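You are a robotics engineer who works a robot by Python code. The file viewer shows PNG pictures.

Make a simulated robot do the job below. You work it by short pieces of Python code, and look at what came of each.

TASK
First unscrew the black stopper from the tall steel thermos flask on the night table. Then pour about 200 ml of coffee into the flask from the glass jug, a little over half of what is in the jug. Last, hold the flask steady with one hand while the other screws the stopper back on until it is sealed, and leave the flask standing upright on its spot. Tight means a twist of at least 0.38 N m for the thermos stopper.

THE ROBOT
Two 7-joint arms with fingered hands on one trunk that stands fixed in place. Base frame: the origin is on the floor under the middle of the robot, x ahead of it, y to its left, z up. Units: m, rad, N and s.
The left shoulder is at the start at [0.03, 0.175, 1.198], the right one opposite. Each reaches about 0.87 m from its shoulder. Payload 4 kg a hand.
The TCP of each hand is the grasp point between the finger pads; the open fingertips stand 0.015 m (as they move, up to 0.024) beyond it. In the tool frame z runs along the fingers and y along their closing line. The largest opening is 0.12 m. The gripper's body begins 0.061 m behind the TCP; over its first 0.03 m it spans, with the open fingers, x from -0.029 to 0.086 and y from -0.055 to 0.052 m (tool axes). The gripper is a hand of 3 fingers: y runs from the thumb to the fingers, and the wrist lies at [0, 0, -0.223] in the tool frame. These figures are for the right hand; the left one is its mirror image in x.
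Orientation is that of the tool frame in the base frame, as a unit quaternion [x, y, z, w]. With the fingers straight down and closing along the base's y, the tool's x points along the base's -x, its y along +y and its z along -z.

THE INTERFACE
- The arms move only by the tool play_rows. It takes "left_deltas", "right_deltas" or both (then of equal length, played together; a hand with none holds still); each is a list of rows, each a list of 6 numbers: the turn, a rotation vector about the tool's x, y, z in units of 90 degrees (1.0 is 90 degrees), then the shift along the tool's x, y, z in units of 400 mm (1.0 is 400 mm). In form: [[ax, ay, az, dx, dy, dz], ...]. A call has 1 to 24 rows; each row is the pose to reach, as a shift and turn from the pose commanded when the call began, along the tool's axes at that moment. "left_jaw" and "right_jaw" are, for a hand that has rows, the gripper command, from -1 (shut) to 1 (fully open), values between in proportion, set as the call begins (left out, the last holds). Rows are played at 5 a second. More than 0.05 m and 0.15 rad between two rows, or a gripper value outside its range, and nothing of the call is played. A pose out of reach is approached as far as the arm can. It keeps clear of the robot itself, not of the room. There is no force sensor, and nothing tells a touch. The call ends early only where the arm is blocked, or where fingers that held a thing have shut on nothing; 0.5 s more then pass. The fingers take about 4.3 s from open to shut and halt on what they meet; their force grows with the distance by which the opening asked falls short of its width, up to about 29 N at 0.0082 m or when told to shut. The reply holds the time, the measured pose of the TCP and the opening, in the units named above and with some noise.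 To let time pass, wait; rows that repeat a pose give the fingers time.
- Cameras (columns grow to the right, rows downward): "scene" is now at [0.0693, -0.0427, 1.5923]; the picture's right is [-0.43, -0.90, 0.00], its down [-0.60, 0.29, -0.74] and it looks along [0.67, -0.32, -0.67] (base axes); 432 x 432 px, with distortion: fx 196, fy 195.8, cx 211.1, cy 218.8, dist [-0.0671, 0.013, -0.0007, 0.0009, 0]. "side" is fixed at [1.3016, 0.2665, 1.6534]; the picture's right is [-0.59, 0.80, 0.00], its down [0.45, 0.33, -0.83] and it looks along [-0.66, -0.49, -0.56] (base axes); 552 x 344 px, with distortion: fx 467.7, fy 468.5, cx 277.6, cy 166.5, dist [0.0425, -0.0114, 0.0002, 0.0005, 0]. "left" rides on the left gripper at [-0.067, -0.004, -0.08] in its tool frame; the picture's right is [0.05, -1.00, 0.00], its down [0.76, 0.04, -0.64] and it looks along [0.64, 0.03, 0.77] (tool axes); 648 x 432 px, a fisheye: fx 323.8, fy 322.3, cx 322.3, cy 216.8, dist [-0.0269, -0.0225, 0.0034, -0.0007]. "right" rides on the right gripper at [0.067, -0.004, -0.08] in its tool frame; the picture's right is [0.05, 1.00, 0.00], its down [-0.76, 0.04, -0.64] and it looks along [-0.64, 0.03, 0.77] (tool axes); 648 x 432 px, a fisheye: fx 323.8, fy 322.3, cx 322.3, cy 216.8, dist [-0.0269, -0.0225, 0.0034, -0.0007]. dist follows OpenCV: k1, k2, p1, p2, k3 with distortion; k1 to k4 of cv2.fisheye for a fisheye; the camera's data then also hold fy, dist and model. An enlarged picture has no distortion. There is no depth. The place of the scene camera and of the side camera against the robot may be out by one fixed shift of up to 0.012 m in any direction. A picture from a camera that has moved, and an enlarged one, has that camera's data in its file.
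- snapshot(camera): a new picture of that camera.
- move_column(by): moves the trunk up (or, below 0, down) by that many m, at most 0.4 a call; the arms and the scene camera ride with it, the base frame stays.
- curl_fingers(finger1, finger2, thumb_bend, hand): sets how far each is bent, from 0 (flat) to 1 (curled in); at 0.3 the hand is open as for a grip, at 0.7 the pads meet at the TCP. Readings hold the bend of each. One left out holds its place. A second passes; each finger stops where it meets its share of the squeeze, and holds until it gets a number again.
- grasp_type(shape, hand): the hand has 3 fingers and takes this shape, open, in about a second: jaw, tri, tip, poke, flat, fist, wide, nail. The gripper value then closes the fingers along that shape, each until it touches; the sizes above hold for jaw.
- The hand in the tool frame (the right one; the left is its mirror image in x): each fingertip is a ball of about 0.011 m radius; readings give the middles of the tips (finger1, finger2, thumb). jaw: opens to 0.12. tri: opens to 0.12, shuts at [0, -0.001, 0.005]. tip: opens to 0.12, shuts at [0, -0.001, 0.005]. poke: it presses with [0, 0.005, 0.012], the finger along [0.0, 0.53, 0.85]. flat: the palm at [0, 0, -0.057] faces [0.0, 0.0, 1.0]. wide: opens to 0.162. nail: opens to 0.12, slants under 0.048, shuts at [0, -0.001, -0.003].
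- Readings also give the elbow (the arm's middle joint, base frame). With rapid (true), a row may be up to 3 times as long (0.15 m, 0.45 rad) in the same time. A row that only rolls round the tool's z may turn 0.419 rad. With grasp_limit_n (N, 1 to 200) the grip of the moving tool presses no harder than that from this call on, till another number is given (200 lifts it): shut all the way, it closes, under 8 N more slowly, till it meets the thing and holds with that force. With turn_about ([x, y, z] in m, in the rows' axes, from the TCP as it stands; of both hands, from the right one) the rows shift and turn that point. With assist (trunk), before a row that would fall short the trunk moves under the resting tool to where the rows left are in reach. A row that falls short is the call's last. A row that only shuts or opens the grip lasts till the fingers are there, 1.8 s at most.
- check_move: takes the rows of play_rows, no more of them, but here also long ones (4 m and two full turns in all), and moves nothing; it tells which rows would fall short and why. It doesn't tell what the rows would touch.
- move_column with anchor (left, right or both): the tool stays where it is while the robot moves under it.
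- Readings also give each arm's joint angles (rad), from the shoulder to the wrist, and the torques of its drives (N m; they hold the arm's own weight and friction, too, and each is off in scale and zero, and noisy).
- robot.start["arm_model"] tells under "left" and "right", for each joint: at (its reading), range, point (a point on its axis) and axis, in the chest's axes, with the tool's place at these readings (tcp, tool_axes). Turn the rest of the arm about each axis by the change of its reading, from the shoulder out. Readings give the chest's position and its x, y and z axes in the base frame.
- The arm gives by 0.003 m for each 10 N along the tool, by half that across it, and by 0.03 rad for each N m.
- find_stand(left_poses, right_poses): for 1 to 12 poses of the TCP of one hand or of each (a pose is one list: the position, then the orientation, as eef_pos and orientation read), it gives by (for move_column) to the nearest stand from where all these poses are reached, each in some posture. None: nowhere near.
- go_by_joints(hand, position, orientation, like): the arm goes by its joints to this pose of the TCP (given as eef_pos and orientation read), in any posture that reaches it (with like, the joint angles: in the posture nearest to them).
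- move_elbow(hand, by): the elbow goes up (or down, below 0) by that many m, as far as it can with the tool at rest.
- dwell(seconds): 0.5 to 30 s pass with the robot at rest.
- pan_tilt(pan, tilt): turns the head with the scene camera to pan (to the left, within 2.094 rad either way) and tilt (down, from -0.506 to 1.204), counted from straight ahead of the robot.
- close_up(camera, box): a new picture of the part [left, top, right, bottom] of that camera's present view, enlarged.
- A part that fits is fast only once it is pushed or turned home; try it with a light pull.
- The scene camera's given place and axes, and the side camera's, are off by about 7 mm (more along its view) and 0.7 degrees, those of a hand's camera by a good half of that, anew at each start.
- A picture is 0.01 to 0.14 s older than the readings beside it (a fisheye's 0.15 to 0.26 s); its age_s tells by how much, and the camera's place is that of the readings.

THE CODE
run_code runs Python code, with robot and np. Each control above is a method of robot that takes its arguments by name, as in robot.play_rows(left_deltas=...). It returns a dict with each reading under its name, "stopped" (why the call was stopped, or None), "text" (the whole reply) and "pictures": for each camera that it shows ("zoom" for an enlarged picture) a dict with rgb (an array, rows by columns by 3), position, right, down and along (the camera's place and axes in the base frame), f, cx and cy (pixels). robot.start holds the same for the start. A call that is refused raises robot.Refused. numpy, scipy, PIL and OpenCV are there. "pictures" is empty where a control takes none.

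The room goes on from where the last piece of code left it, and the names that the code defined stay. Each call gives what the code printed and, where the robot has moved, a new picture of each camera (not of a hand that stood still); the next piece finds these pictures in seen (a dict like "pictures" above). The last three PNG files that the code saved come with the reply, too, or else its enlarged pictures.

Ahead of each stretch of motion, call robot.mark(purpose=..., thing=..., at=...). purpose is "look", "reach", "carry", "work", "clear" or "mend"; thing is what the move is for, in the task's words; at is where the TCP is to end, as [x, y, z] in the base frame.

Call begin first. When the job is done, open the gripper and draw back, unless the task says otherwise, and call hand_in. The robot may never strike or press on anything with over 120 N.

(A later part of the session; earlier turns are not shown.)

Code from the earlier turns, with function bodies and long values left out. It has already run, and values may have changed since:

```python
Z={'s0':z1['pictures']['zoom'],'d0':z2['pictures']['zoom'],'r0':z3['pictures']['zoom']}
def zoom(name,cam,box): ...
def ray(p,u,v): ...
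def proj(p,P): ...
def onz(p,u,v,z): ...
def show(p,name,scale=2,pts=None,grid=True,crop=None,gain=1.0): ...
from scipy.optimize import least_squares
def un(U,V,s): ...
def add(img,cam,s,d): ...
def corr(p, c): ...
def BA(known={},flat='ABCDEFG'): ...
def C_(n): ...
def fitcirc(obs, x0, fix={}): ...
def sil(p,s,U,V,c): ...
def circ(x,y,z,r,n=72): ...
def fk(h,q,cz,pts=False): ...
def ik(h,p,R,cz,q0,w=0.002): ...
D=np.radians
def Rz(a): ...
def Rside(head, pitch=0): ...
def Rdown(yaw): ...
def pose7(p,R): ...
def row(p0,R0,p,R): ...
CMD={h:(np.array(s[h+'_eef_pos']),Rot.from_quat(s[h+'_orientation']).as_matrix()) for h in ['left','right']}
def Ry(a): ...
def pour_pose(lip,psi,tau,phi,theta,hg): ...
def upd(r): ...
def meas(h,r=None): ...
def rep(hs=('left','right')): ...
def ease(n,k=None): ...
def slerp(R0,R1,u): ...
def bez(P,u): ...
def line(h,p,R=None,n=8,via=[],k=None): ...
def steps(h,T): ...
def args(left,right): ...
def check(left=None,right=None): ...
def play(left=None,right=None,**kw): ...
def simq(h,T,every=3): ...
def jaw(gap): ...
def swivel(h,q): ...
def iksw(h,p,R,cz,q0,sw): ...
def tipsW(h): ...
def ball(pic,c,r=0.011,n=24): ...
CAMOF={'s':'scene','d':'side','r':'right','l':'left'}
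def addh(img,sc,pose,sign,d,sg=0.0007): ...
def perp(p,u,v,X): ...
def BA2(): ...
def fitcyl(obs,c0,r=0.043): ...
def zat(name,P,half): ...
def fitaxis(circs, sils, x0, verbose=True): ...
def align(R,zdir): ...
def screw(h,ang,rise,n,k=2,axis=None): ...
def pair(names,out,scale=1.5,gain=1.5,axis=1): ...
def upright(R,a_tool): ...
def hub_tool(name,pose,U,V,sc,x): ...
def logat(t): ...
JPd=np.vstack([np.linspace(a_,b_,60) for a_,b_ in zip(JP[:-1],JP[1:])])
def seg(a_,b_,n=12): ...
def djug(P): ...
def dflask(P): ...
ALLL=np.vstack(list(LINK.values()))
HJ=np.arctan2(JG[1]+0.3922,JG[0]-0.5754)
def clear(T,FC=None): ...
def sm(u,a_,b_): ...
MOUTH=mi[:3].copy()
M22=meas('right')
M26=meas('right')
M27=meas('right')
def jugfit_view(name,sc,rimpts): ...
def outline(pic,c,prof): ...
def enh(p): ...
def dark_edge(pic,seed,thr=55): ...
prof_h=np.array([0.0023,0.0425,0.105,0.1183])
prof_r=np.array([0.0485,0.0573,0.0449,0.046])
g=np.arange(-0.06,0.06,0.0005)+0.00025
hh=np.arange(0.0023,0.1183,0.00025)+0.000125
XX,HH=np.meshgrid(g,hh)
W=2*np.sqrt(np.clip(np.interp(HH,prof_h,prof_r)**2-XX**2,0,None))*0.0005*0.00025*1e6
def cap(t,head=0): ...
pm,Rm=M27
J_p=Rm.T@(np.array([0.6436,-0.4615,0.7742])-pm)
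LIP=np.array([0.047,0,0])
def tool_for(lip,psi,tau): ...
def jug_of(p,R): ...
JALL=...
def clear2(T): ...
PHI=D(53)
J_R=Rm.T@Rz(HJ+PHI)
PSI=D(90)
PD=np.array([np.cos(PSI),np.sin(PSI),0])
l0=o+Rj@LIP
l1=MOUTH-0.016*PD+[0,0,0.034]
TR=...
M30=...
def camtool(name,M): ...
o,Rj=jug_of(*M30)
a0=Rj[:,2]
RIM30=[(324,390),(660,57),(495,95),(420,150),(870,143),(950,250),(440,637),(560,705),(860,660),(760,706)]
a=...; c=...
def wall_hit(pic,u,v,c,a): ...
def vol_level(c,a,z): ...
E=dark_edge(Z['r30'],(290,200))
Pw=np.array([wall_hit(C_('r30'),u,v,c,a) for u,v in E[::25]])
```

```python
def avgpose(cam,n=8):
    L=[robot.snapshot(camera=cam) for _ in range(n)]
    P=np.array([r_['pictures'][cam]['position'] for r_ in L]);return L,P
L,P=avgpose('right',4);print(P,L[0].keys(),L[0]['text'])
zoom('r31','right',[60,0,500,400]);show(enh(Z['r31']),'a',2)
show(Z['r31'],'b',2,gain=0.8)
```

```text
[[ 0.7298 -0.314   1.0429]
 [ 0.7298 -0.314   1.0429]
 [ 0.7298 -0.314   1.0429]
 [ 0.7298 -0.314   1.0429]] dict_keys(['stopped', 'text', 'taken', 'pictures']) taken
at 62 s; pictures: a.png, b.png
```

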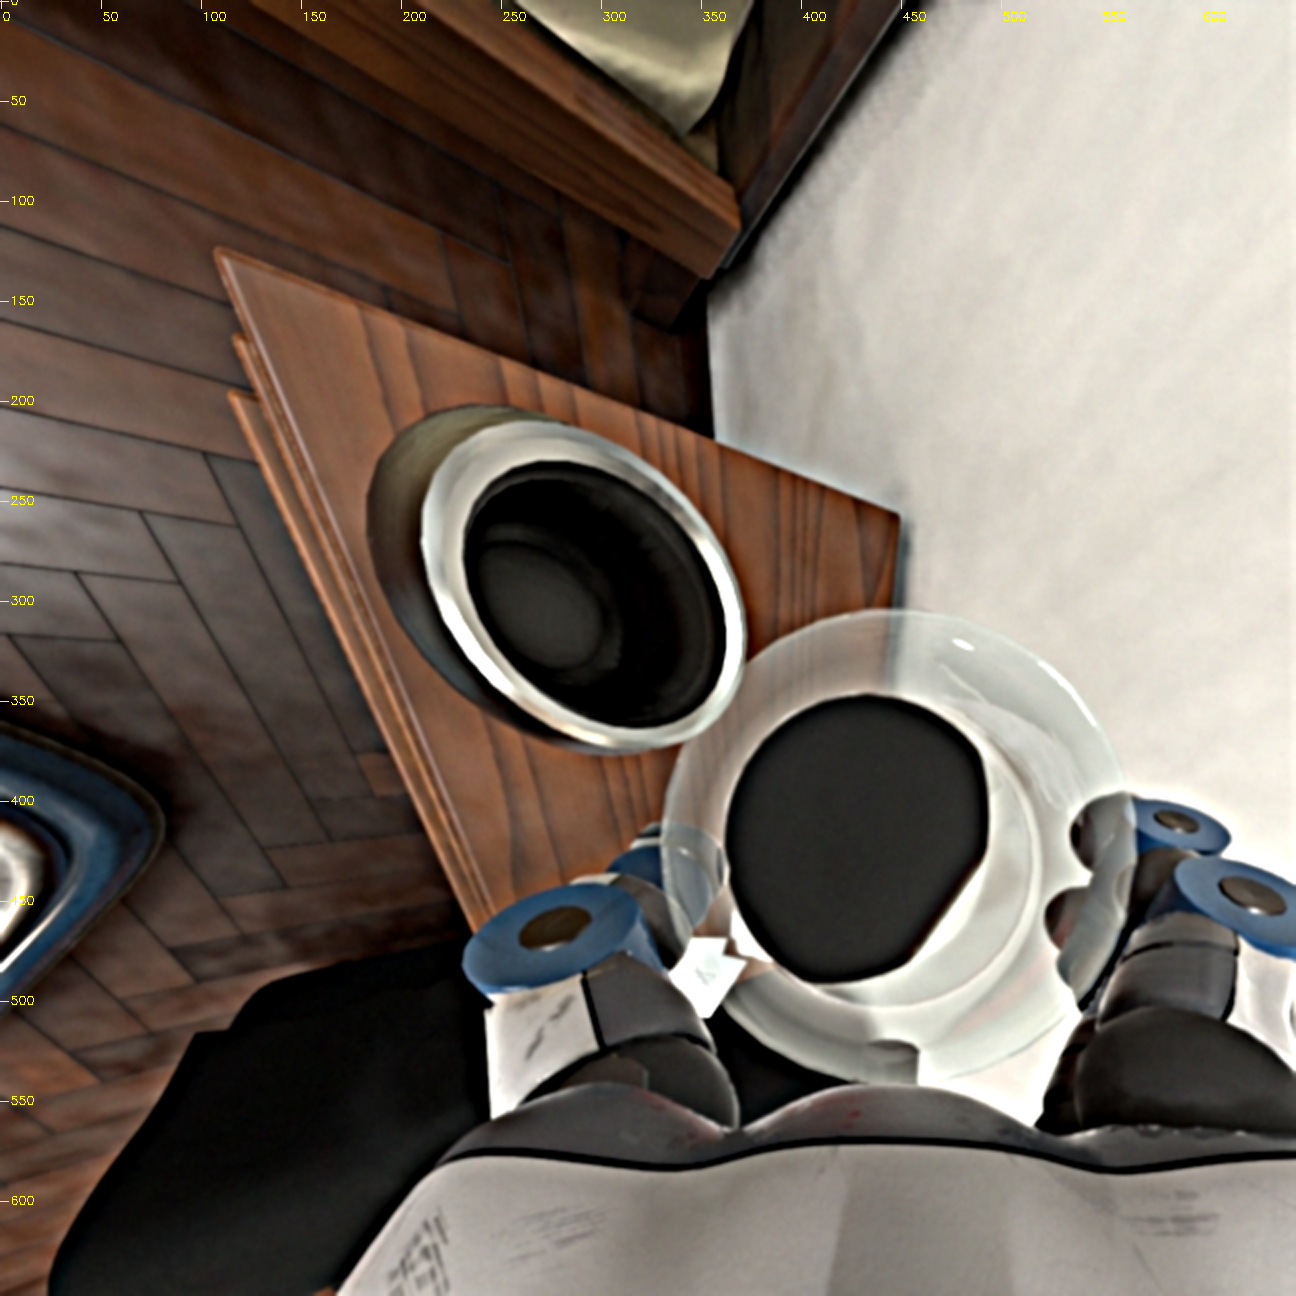

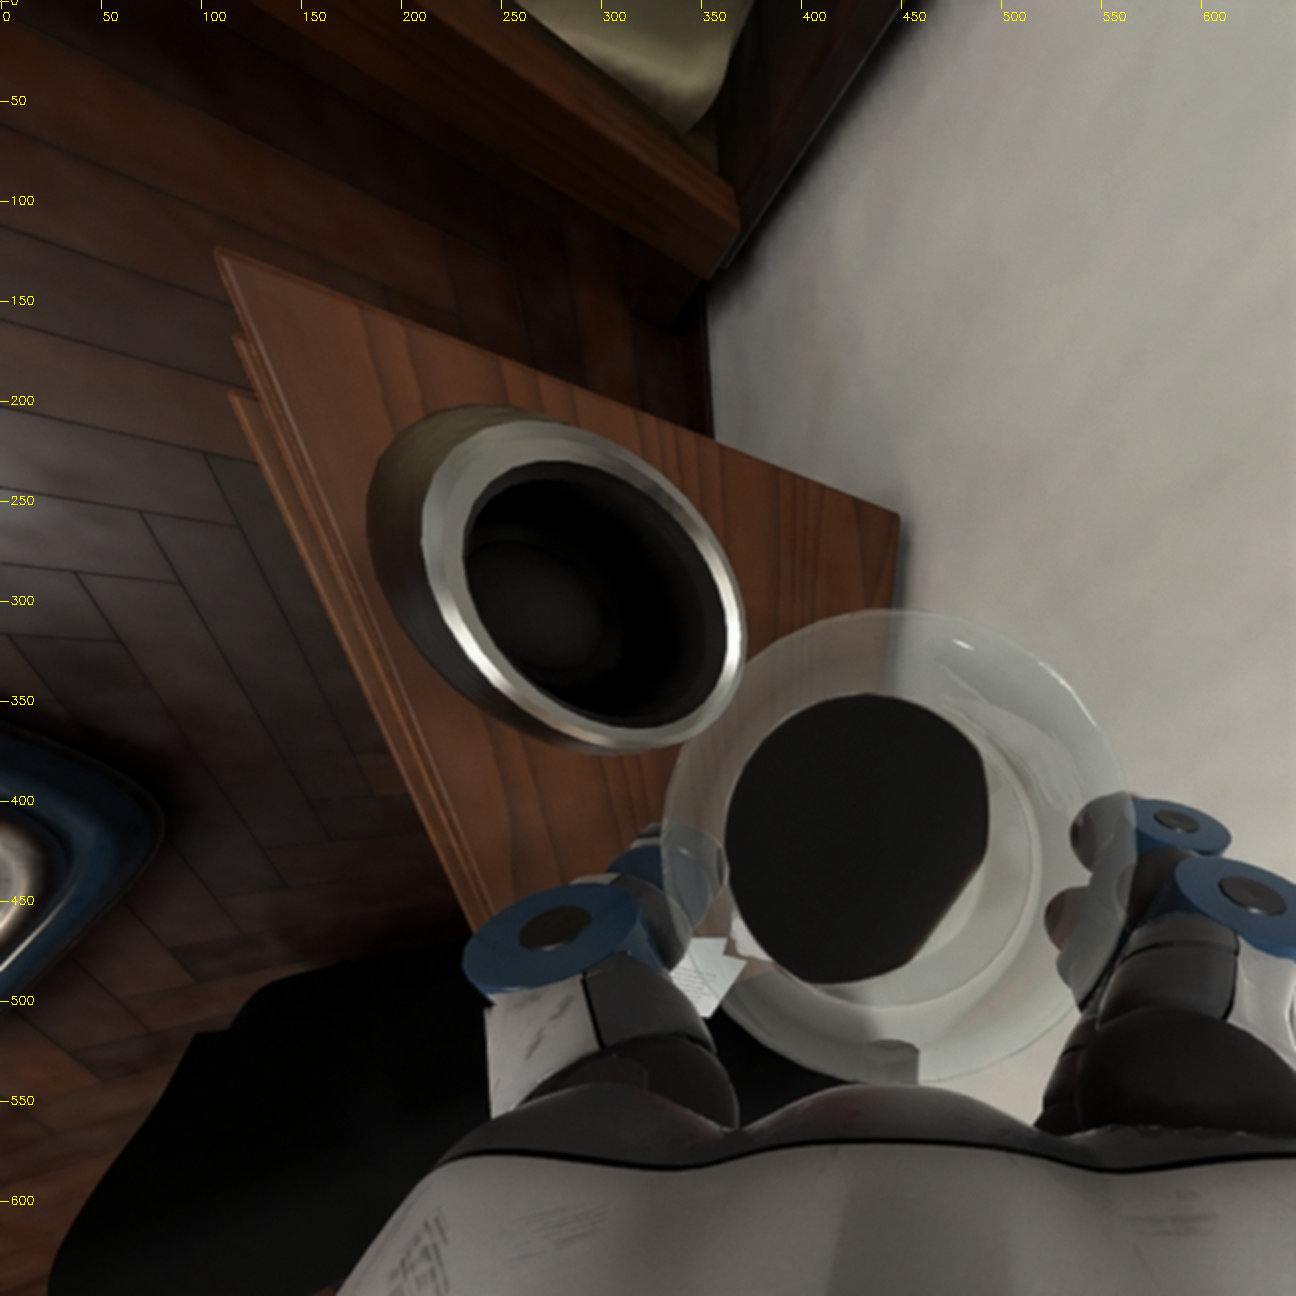

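```python
def fitjug(circs,water,x0,verbose=True,shift=True):
    CR=[(n,ray(C_(n),*un(U,V,sc)),h,r,sg) for n,sc,L,h,r,sg in circs for U,V in L]
    WR=[(n,ray(C_(n),*un(U,V,sc)),sg) for n,sc,L,sg in water for U,V in L]
    def res(x):
        a=np.array([np.sin(x[3])*np.cos(x[4]),np.sin(x[3])*np.sin(x[4]),np.cos(x[3])]);out=[]
        sh={'r':x[6:9],'d':x[9:12],'s':x[12:15],'l':np.zeros(3)}
        for n_,(o,d),h,r,sg in CR:
            o=o+sh[n_[0]];c=x[:3]-h*a;P=o+d*((c-o)@a)/(d@a);e=P-c;n=np.linalg.norm(e);m=np.cross(d,np.cross(a,e/n));m/=np.linalg.norm(m)
            out.append((n-r)*abs(m@e/n)/sg)
        for n_,(o,d),sg in WR:
            o=o+sh[n_[0]];P=o+d*(x[5]-o[2])/d[2];h=(P-x[:3])@a+.1183;rr=np.linalg.norm(P-x[:3]-(h-.1183)*a)
            out.append(max(rr-np.interp(h,prof_h,prof_r)+0.0003,prof_h[0]-h)/sg)
        return np.r_[out,x[6:]/0.0015]
    so=least_squares(res,np.r_[x0,np.zeros(9)],x_scale=[.001]*3+[.01,.01]+[.001]*10,loss='soft_l1')
    x=so.x;a=np.array([np.sin(x[3])*np.cos(x[4]),np.sin(x[3])*np.sin(x[4]),np.cos(x[3])])
    if verbose: print(so.fun.round(1));print('shifts',x[6:])
    lip=x[:3]+Rz(x[4])@Ry(x[3])@LIP
    print('centre',x[:3],'tilt %.1f psi %.1f level %.4f vol %.0f'%(np.degrees(x[3]),np.degrees(x[4]),x[5],vol_level(x[:3],a,x[5])),'lip-mouth',lip-MOUTH)
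    return x,a
E=dark_edge(Z['r30'],(290,200))
x30,a30=fitjug([('r30',2,RIM30,0,.0481,.0005),('r30',2,[(863,400),(835,290),(800,548),(690,611)],.0758,.0573,.001),
 ('d30',2.5,[(433,250),(470,385),(660,478),(819,300),(790,195),(690,85),(770,425)],0,.0481,.0006),
 ('d30',2.5,[(178,400),(260,572),(400,626)],.1183,.05,.0006),
 ('s30',2.5,[(404,440),(485,527),(440,295),(430,505)],0,.0481,.0006),('s30',2.5,[(957,490),(770,708),(915,610)],.1183,.05,.0006)],
 [('r30',1,[tuple(e) for e in E[::40]],.001),('d30',2.5,[(734,390),(692,290),(590,222),(480,210),(420,535),(560,515),(300,505)],.001),('s30',2.5,[(483,497),(660,592),(800,582),(880,558),(945,490)],.001)],[*c,D(47),D(94),.934])
```

```text
[ 0.1  0.7  1.4  1.4 -1.3 -1.9 -0.4  0.1  2.5  0.9 -0.2  0.2 -1.3 -1.1 -1.4  3.3  0.2  0.7 -0.8 -0.7 -0.8 -1.2 -0.   1.4 -0.6 -0.3 -0.7  1.  -0.8  0.2 -1.8
 -0.3 -0.8 -0.9 -0.9 -1.8 -1.  -0.7  1.  -0.  -1.  -2.6  1.3  1.5 -0.5 -0.7 -0.3 -0.2  1.5  0.4  0.9 -3.4 -1.5 -0.5 -0.2 -0.8  1.5  0.3  0.2  0.  -0.1  0.3
  0.1 -0.  -0.6 -0.1  0.1]
shifts [ 0.0004  0.     -0.0001  0.0005  0.0002 -0.     -0.001  -0.0002  0.0001]
centre [ 0.7415 -0.3715  0.9902] tilt 46.5 psi 95.3 level 0.9373 vol 350 lip-mouth [-0.0055 -0.0164  0.037 ]
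at 62 s; pictures: none, as the robot has not moved
```

```python
def setjug(x):
    global J_p,J_R
    p,R=CMD['right'];J_p=R.T@(x[:3]-p);J_R=R.T@Rz(x[4])@Ry(x[3])
def jugstate():
    o,Rj=jug_of(*CMD['right']);a=Rj[:,2];return o+Rj@LIP,np.arctan2(a[1],a[0]),np.arccos(a[2])
setjug(x30);l0,ps0,t0=jugstate()
PSI=D(98);PD=np.array([np.cos(PSI),np.sin(PSI),0])
l1=MOUTH-0.008*PD+[0.002,0,0.021]
TR=[tool_for(l0+(l1-l0)*u,ps0+(PSI-ps0)*u,t0+(D(58.5)-t0)*u) for u in ease(8,3)]
clear2(TR);check(None,TR)
robot.mark(purpose='work',thing='coffee',at=[float(x) for x in TR[-1][0]])
r=play(None,TR);rep(['right'])
def look(k):
    Z['r%d'%k]=robot.snapshot(camera='right')['pictures']['right']
    o,Rj=jug_of(*CMD['right']);pts=np.vstack([o+circ(0,0,0,.0481,48)@Rj.T,o+circ(0,0,-.1183,.05,48)@Rj.T])
    show(C_('r%d'%k),'a',2,gain=1.2)
    show(zat('d%d'%k,MOUTH+[0,-.04,.03],42),'b',2.5,gain=1.3,pts=pts);show(zat('s%d'%k,MOUTH+[0,-.05,.02],32),'c',2.5,gain=1.0,pts=pts)
look(32)
```

```text
0 [ 0.736 -0.391  0.976] tilt 46.9 jug 0.0127 hand 0.0166 reach 0.621
1 [ 0.738 -0.389  0.975] tilt 48.1 jug 0.0119 hand 0.0153 reach 0.620
2 [ 0.739 -0.387  0.975] tilt 50.1 jug 0.0103 hand 0.0132 reach 0.618
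3 [ 0.741 -0.384  0.973] tilt 52.5 jug 0.0084 hand 0.0108 reach 0.616
4 [ 0.743 -0.382  0.972] tilt 54.9 jug 0.0067 hand 0.0085 reach 0.613
5 [ 0.745 -0.379  0.971] tilt 56.9 jug 0.0049 hand 0.0068 reach 0.611
6 [ 0.746 -0.378  0.971] tilt 58.1 jug 0.0038 hand 0.0058 reach 0.610
7 [ 0.746 -0.377  0.97 ] tilt 58.5 jug 0.0035 hand 0.0055 reach 0.609
right steps (np.float64(0.0036), 0.0428)
every row is in reach
right fingertips at the last pose, as now bent (base frame): [[0.792, -0.385, 1.006], [0.777, -0.412, 1.01], [0.716, -0.36, 0.928]]
t 63.9 stopped None chest [-0.0002, -0.0007, 0.9984]
right [ 0.7464 -0.3764  0.9697] err [-0.      0.001  -0.0007] rot [-0.0048  0.0026  0.0012] gap 0.0913 
   q [0.386, 0.963, 0.712, 0.897, 1.557, -0.997, -2.18] tq [-6.25, -31.8, 8.15, -7.59, -2.35, 1.22, -0.22] 
   tips [[0.0155, 0.0554, 0.0052], [-0.016, 0.0578, 0.0052], [0.0005, -0.0571, 0.003]] [0.4, 0.38, 0.41]
at 65 s; pictures: scene, right, side, a.png, b.png, c.png
```

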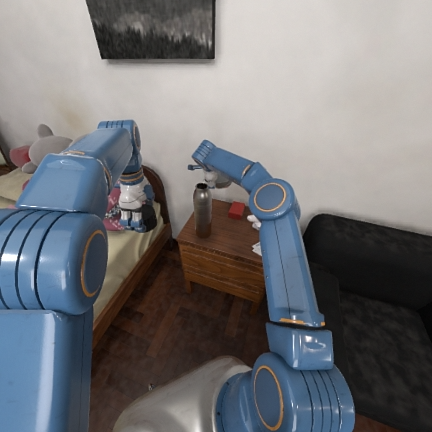

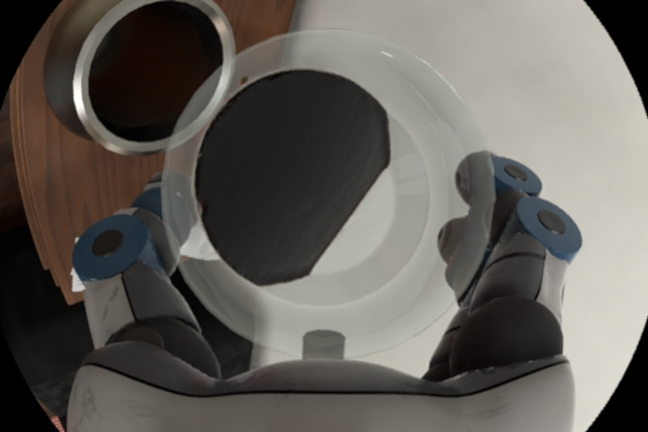

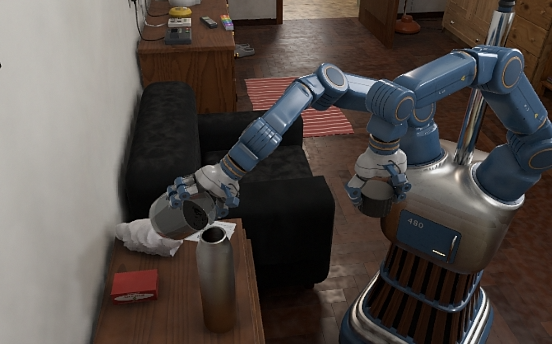

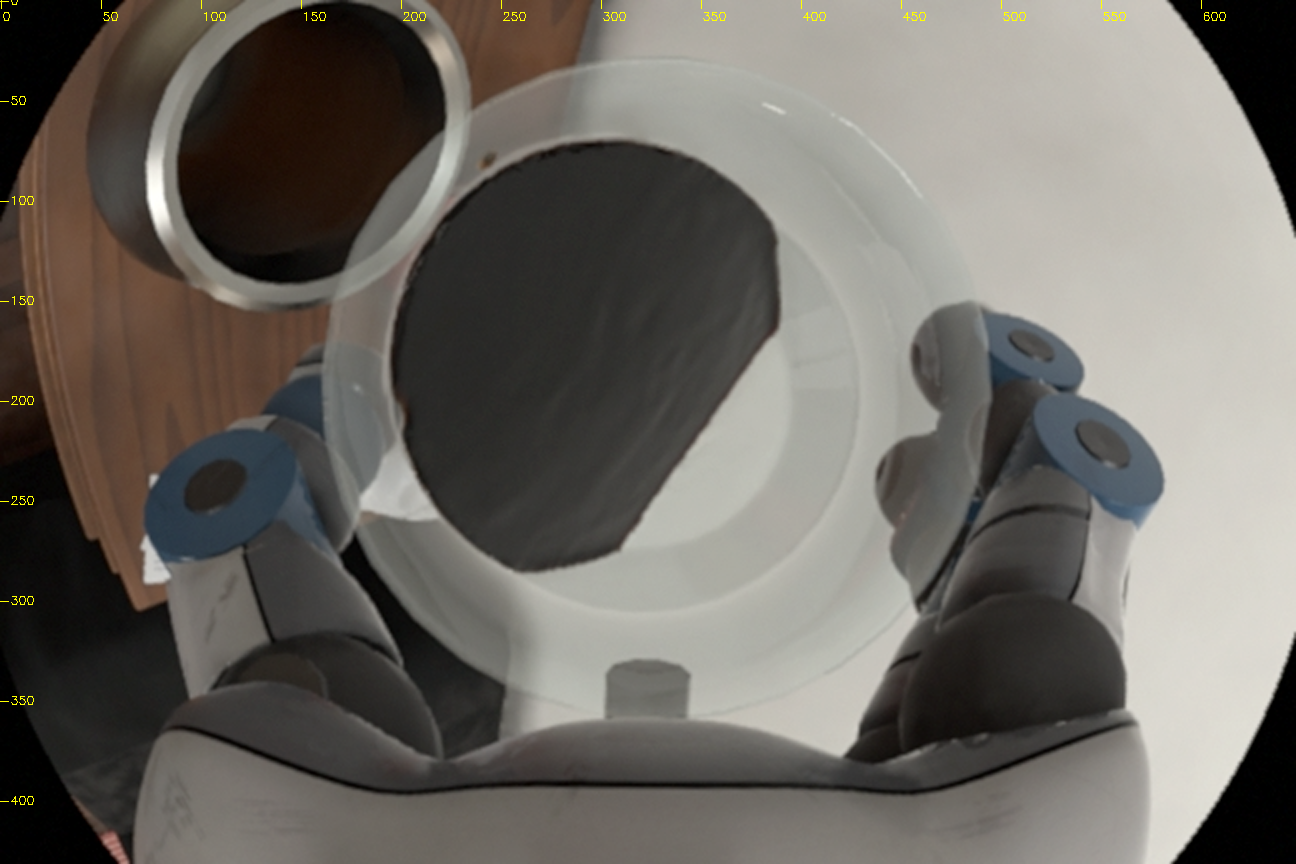

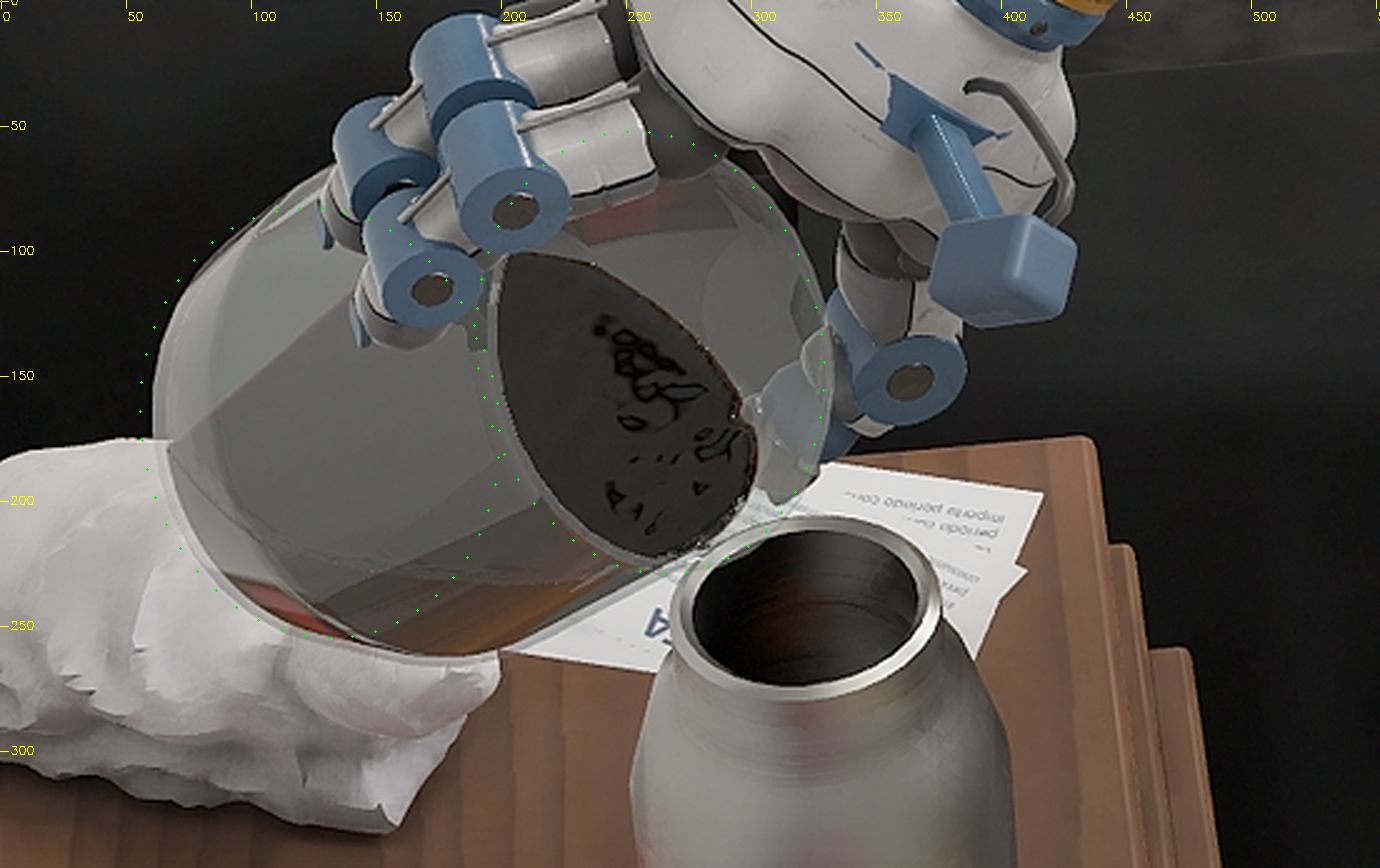

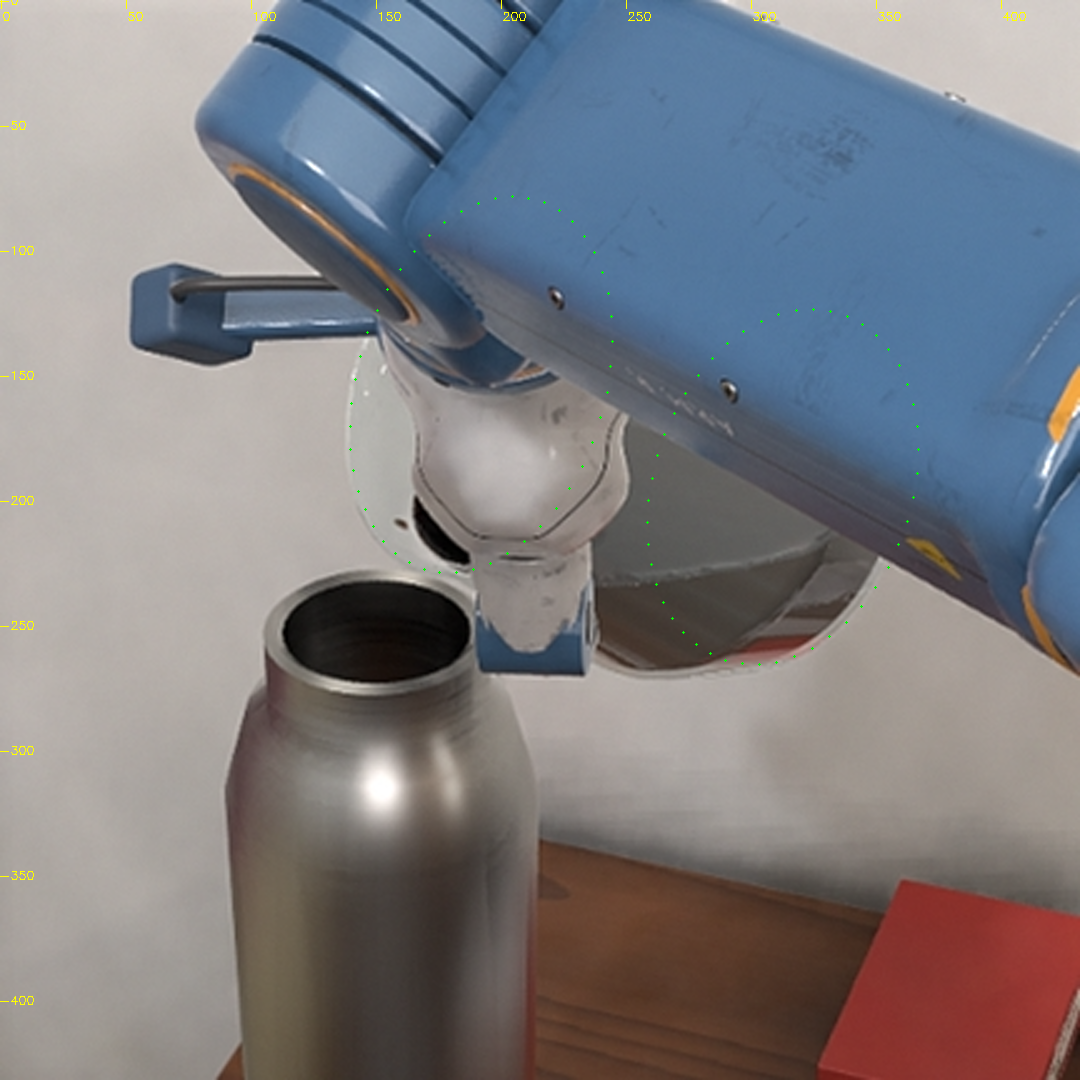

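```python
RIM32=[(322,385),(660,57),(495,94),(412,158),(345,268),(870,140),(950,245),(440,637),(560,705),(860,660),(760,706)]
E=dark_edge(Z['r32'],(290,180))
x32,a32=fitjug([('r32',2,RIM32,0,.0481,.0005),('r32',2,[(858,390),(830,285),(795,548),(690,608),(600,607)],.0758,.0573,.001),
 ('d32',2.5,[(487,330),(510,455),(570,535),(650,566),(833,365),(815,265),(745,168),(810,485)],0,.0481,.0006),
 ('d32',2.5,[(152,410),(175,305),(200,555),(290,630)],.1183,.05,.0006),
 ('s32',2.5,[(345,430),(360,340),(365,525),(420,572)],0,.0481,.0006),('s32',2.5,[(760,668),(840,625),(880,565)],.1183,.05,.0006)],
 [('r32',1,[tuple(e) for e in E[::30]],.002),('d32',2.5,[(600,267),(690,345),(756,470),(350,295),(170,445),(300,560),(400,590)],.002),('s32',2.5,[(640,586),(760,562),(820,540)],.002)],[*jug_of(*CMD['right'])[0],D(58),D(98),.936])
zoom('r33','right',[130,40,290,200]);show(Z['r33'],'a',1.5,gain=1.3)
show(zat('l33',MOUTH+[0,-.02,.02],50),'b',1.5,gain=1.1)
```

```text
[ 0.1  0.1  1.   0.7 -0.1 -0.8 -1.2 -0.6  0.   2.7  1.1 -0.7 -0.1 -1.  -0.8 -1.7 -0.6  1.7  2.2 -0.7 -0.5  0.6  0.3  0.6 -0.1  0.4 -1.3 -0.3 -0.9 -0.4 -0.1
  0.8 -0.1 -0.2 -1.5 -0.4 -0.5 -0.6 -0.8 -0.6 -0.5 -1.7 -0.6 -0.5  0.6  0.4  0.3 -0.2 -0.5 -0.2  1.2  1.4  0.  -0.2  0.3 -1.5 -0.5  0.   0.4  0.1  2.   0.8
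 -1.  -0.6  0.2  0.3  0.2  0.4 -0.1 -0.2 -0.8 -0.2  0. ]
shifts [ 0.0004  0.0005  0.0003  0.0006 -0.0002 -0.0003 -0.0011 -0.0003  0.    ]
centre [ 0.7495 -0.3539  0.9803] tilt 57.8 psi 98.0 level 0.9372 vol 342 lip-mouth [ 0.002  -0.0062  0.0214]
at 65 s; pictures: a.png, b.png
```

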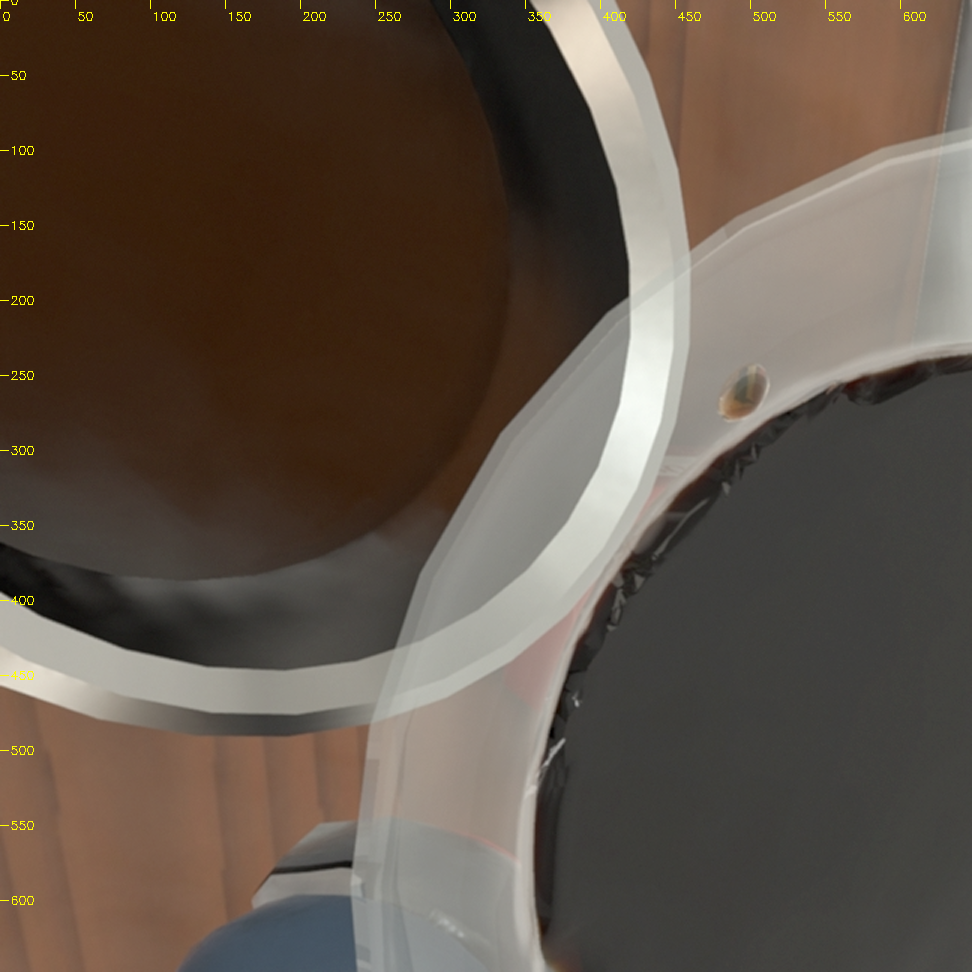

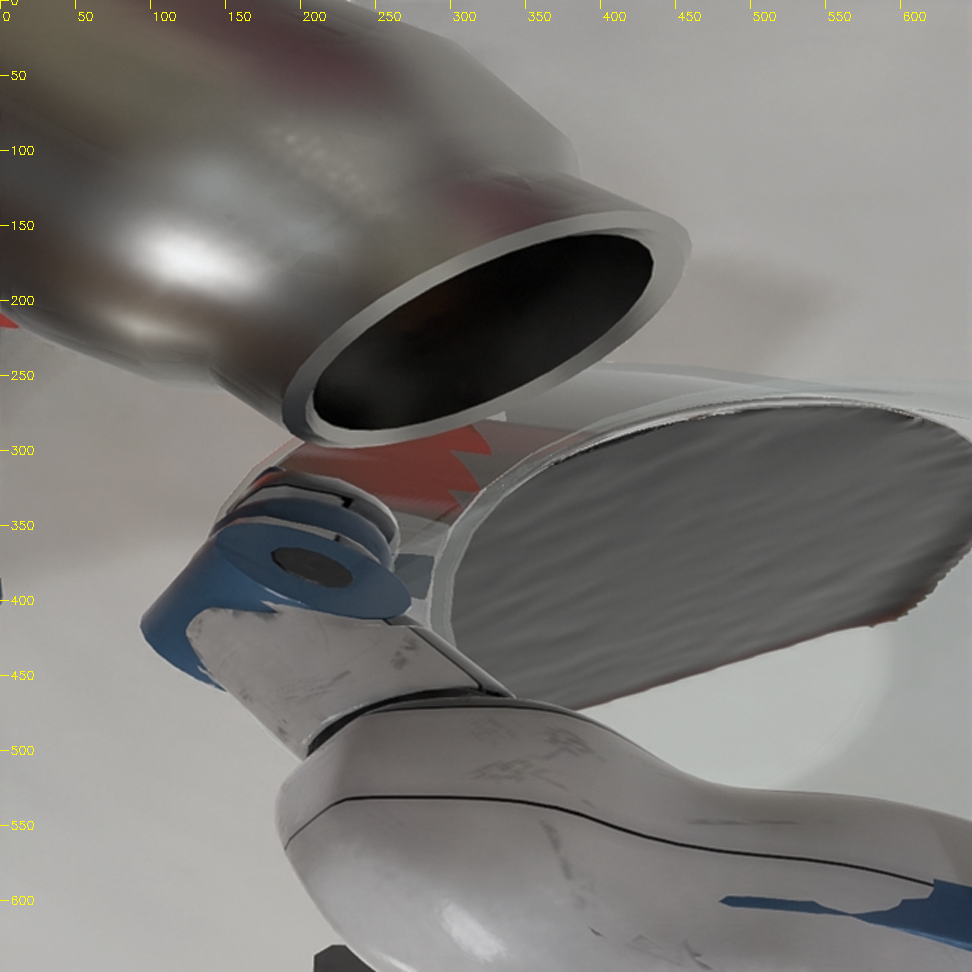

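```python
setjug(x32);l0,ps0,t0=jugstate()
def lip_at(t): return MOUTH-0.0075*PD+[0.0005,0,np.interp(t,[58,70,80],[0.0214,0.0175,0.015])]
print([ (t) for t in [62,70,80]]);clear2([tool_for(lip_at(t),PSI,D(t)) for t in [62,66,70,75,80]])
ts=np.r_[58.6,60.0,61.3,62.3,np.linspace(63.0,70,20)]
TR=[tool_for(lip_at(t)+(l0-lip_at(57.8))*max(0,1-(i+1)/3),PSI,D(t)) for i,t in enumerate(ts)]
def boxfor(name,P,half):
    cam=CAMOF[name[0]];pic=robot.snapshot(camera=cam)['pictures'][cam];u,v=proj(pic,P)[0];H_,W_=pic['rgb'].shape[:2]
    hx=half*(W_/H_ if cam=='side' else 1);return [int(max(0,u-hx)),int(max(0,v-half)),int(min(W_,u+hx)),int(min(H_,v+half))]
BD=boxfor('d',MOUTH+[0,-.04,.03],42);BL=boxfor('l',MOUTH+[0,-.04,.025],62);BS=boxfor('s',MOUTH+[0,-.05,.02],32)
robot.mark(purpose='work',thing='coffee',at=[float(x) for x in TR[-1][0]])
r=play(None,TR);Z['r34']=r['pictures'].get('right')
zoom('l34','left',BL);zoom('d34','side',BD)
rep(['right'])
if Z['r34'] is not None: show(Z['r34'],'a',2,gain=1.2)
show(Z['l34'],'b',1.5,gain=1.2);show(Z['d34'],'c',2.5,gain=1.3)
```

```text
[62, 70, 80]
0 [ 0.746 -0.376  0.973] tilt 62.0 jug 0.0041 hand 0.0078 reach 0.604
1 [ 0.745 -0.374  0.974] tilt 66.0 jug 0.0052 hand 0.0087 reach 0.599
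2 [ 0.745 -0.371  0.976] tilt 70.0 jug 0.0064 hand 0.0095 reach 0.594
3 [ 0.744 -0.368  0.978] tilt 75.0 jug 0.0076 hand 0.0105 reach 0.589
4 [ 0.744 -0.364  0.98 ] tilt 80.0 jug 0.0086 hand 0.0114 reach 0.584
t 70.0 stopped None chest [-0.0001, -0.0007, 0.9984]
right [ 0.7464 -0.369   0.9761] err [0.0015 0.0023 0.0001] rot [0.0052 0.0041 0.0004] gap 0.091 
   q [0.326, 0.934, 0.595, 1.016, 1.361, -1.005, -2.025] tq [-6.29, -31.33, 7.38, -7.62, -2.9, 0.6, -0.16] 
   tips [[0.0155, 0.0554, 0.0052], [-0.0148, 0.0579, 0.0045], [0.0005, -0.0571, 0.003]] [0.4, 0.38, 0.41]
at 71 s; pictures: scene, right, side, b.png, c.png
```

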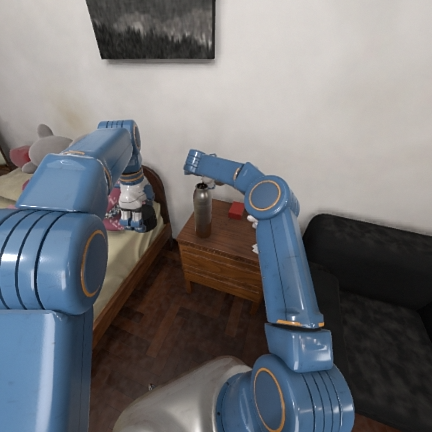

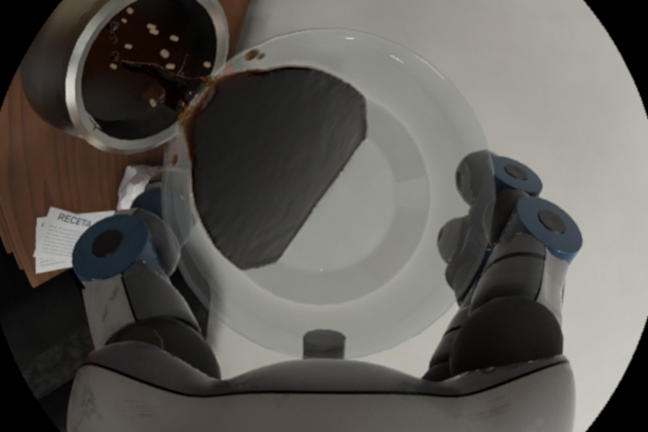

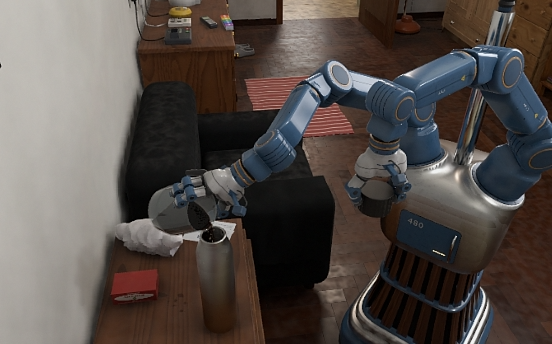

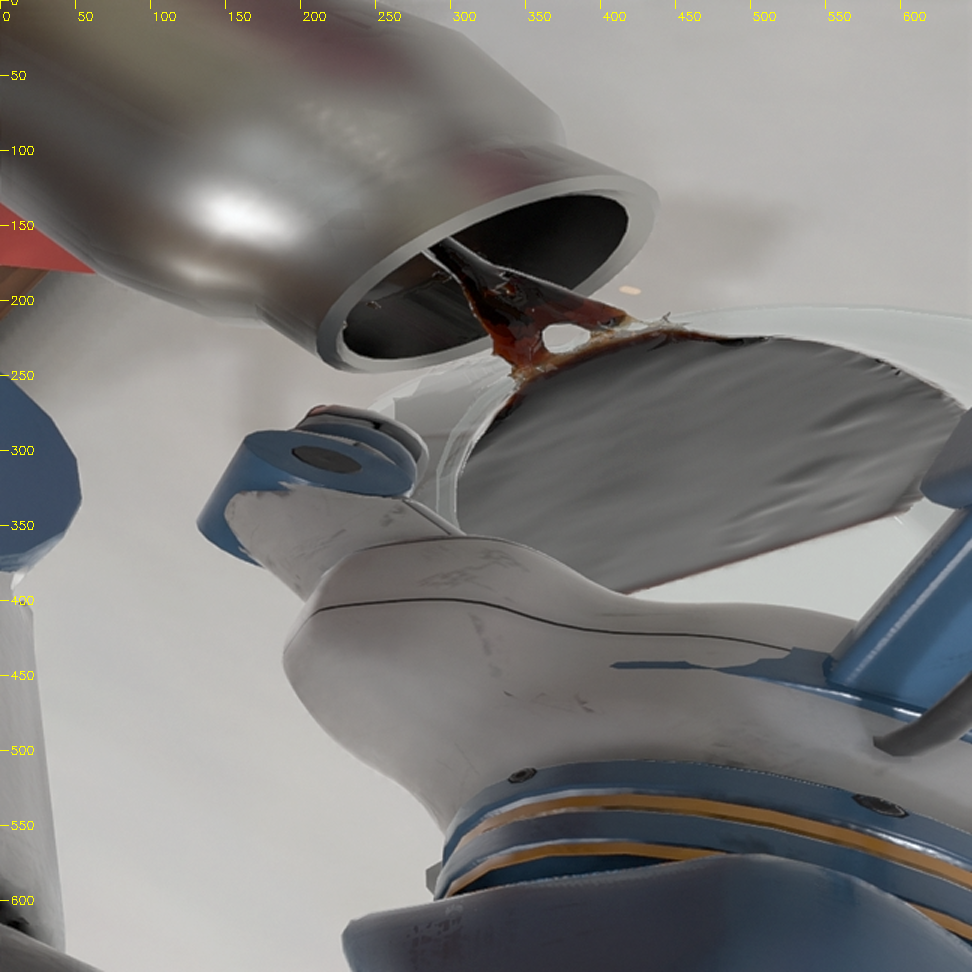

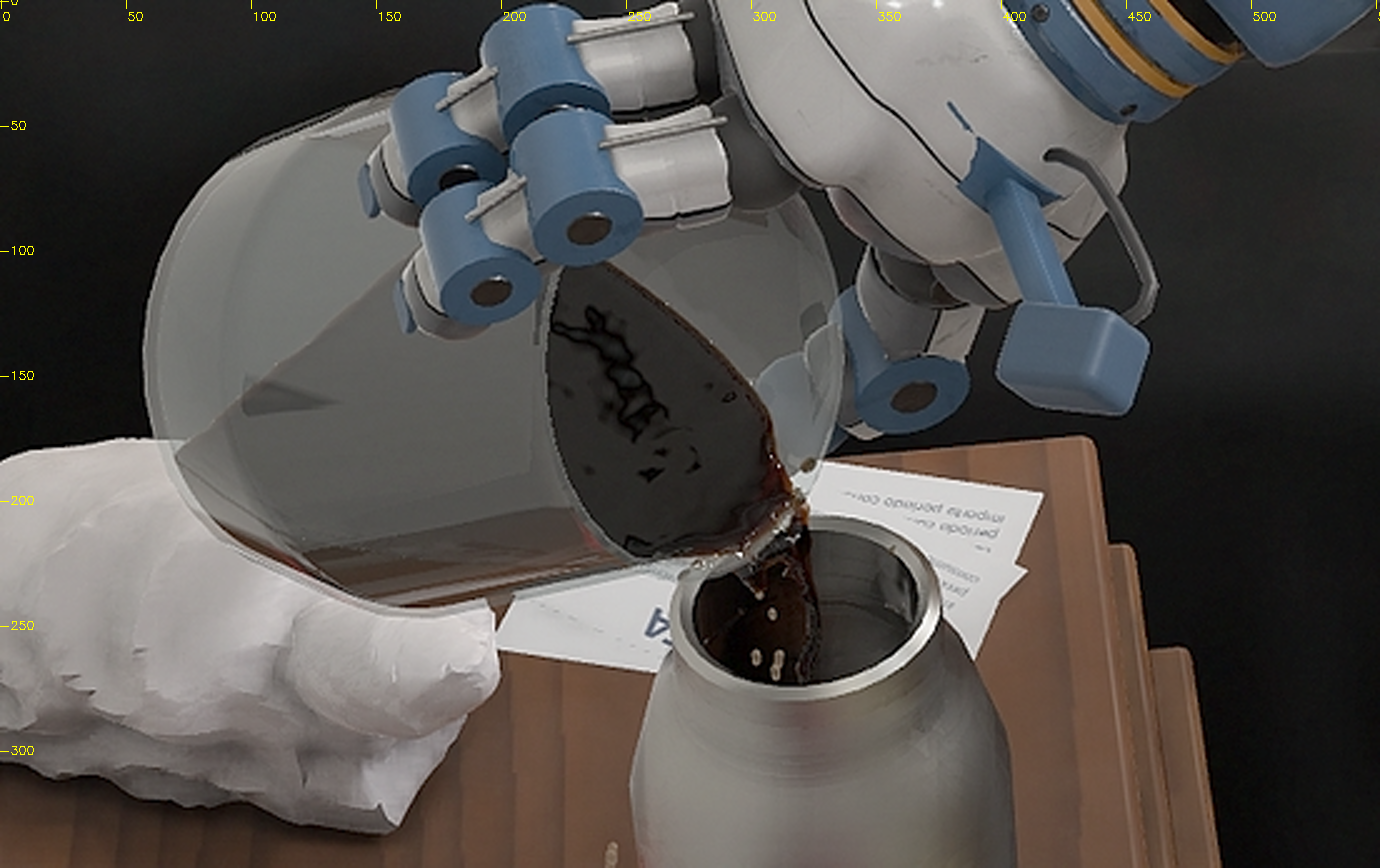

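```python
Z['r34']=seen['right']
zoom('d35','side',[150,215,260,335]);zoom('l35','left',BL);zoom('r35','right',[60,10,260,180])
show(Z['d35'],'a',2.5,gain=1.5);show(Z['l35'],'b',1.5,gain=1.2);show(Z['r35'],'c',1.5,gain=1.4)
```

```text
at 77 s; pictures: a.png, b.png, c.png
```

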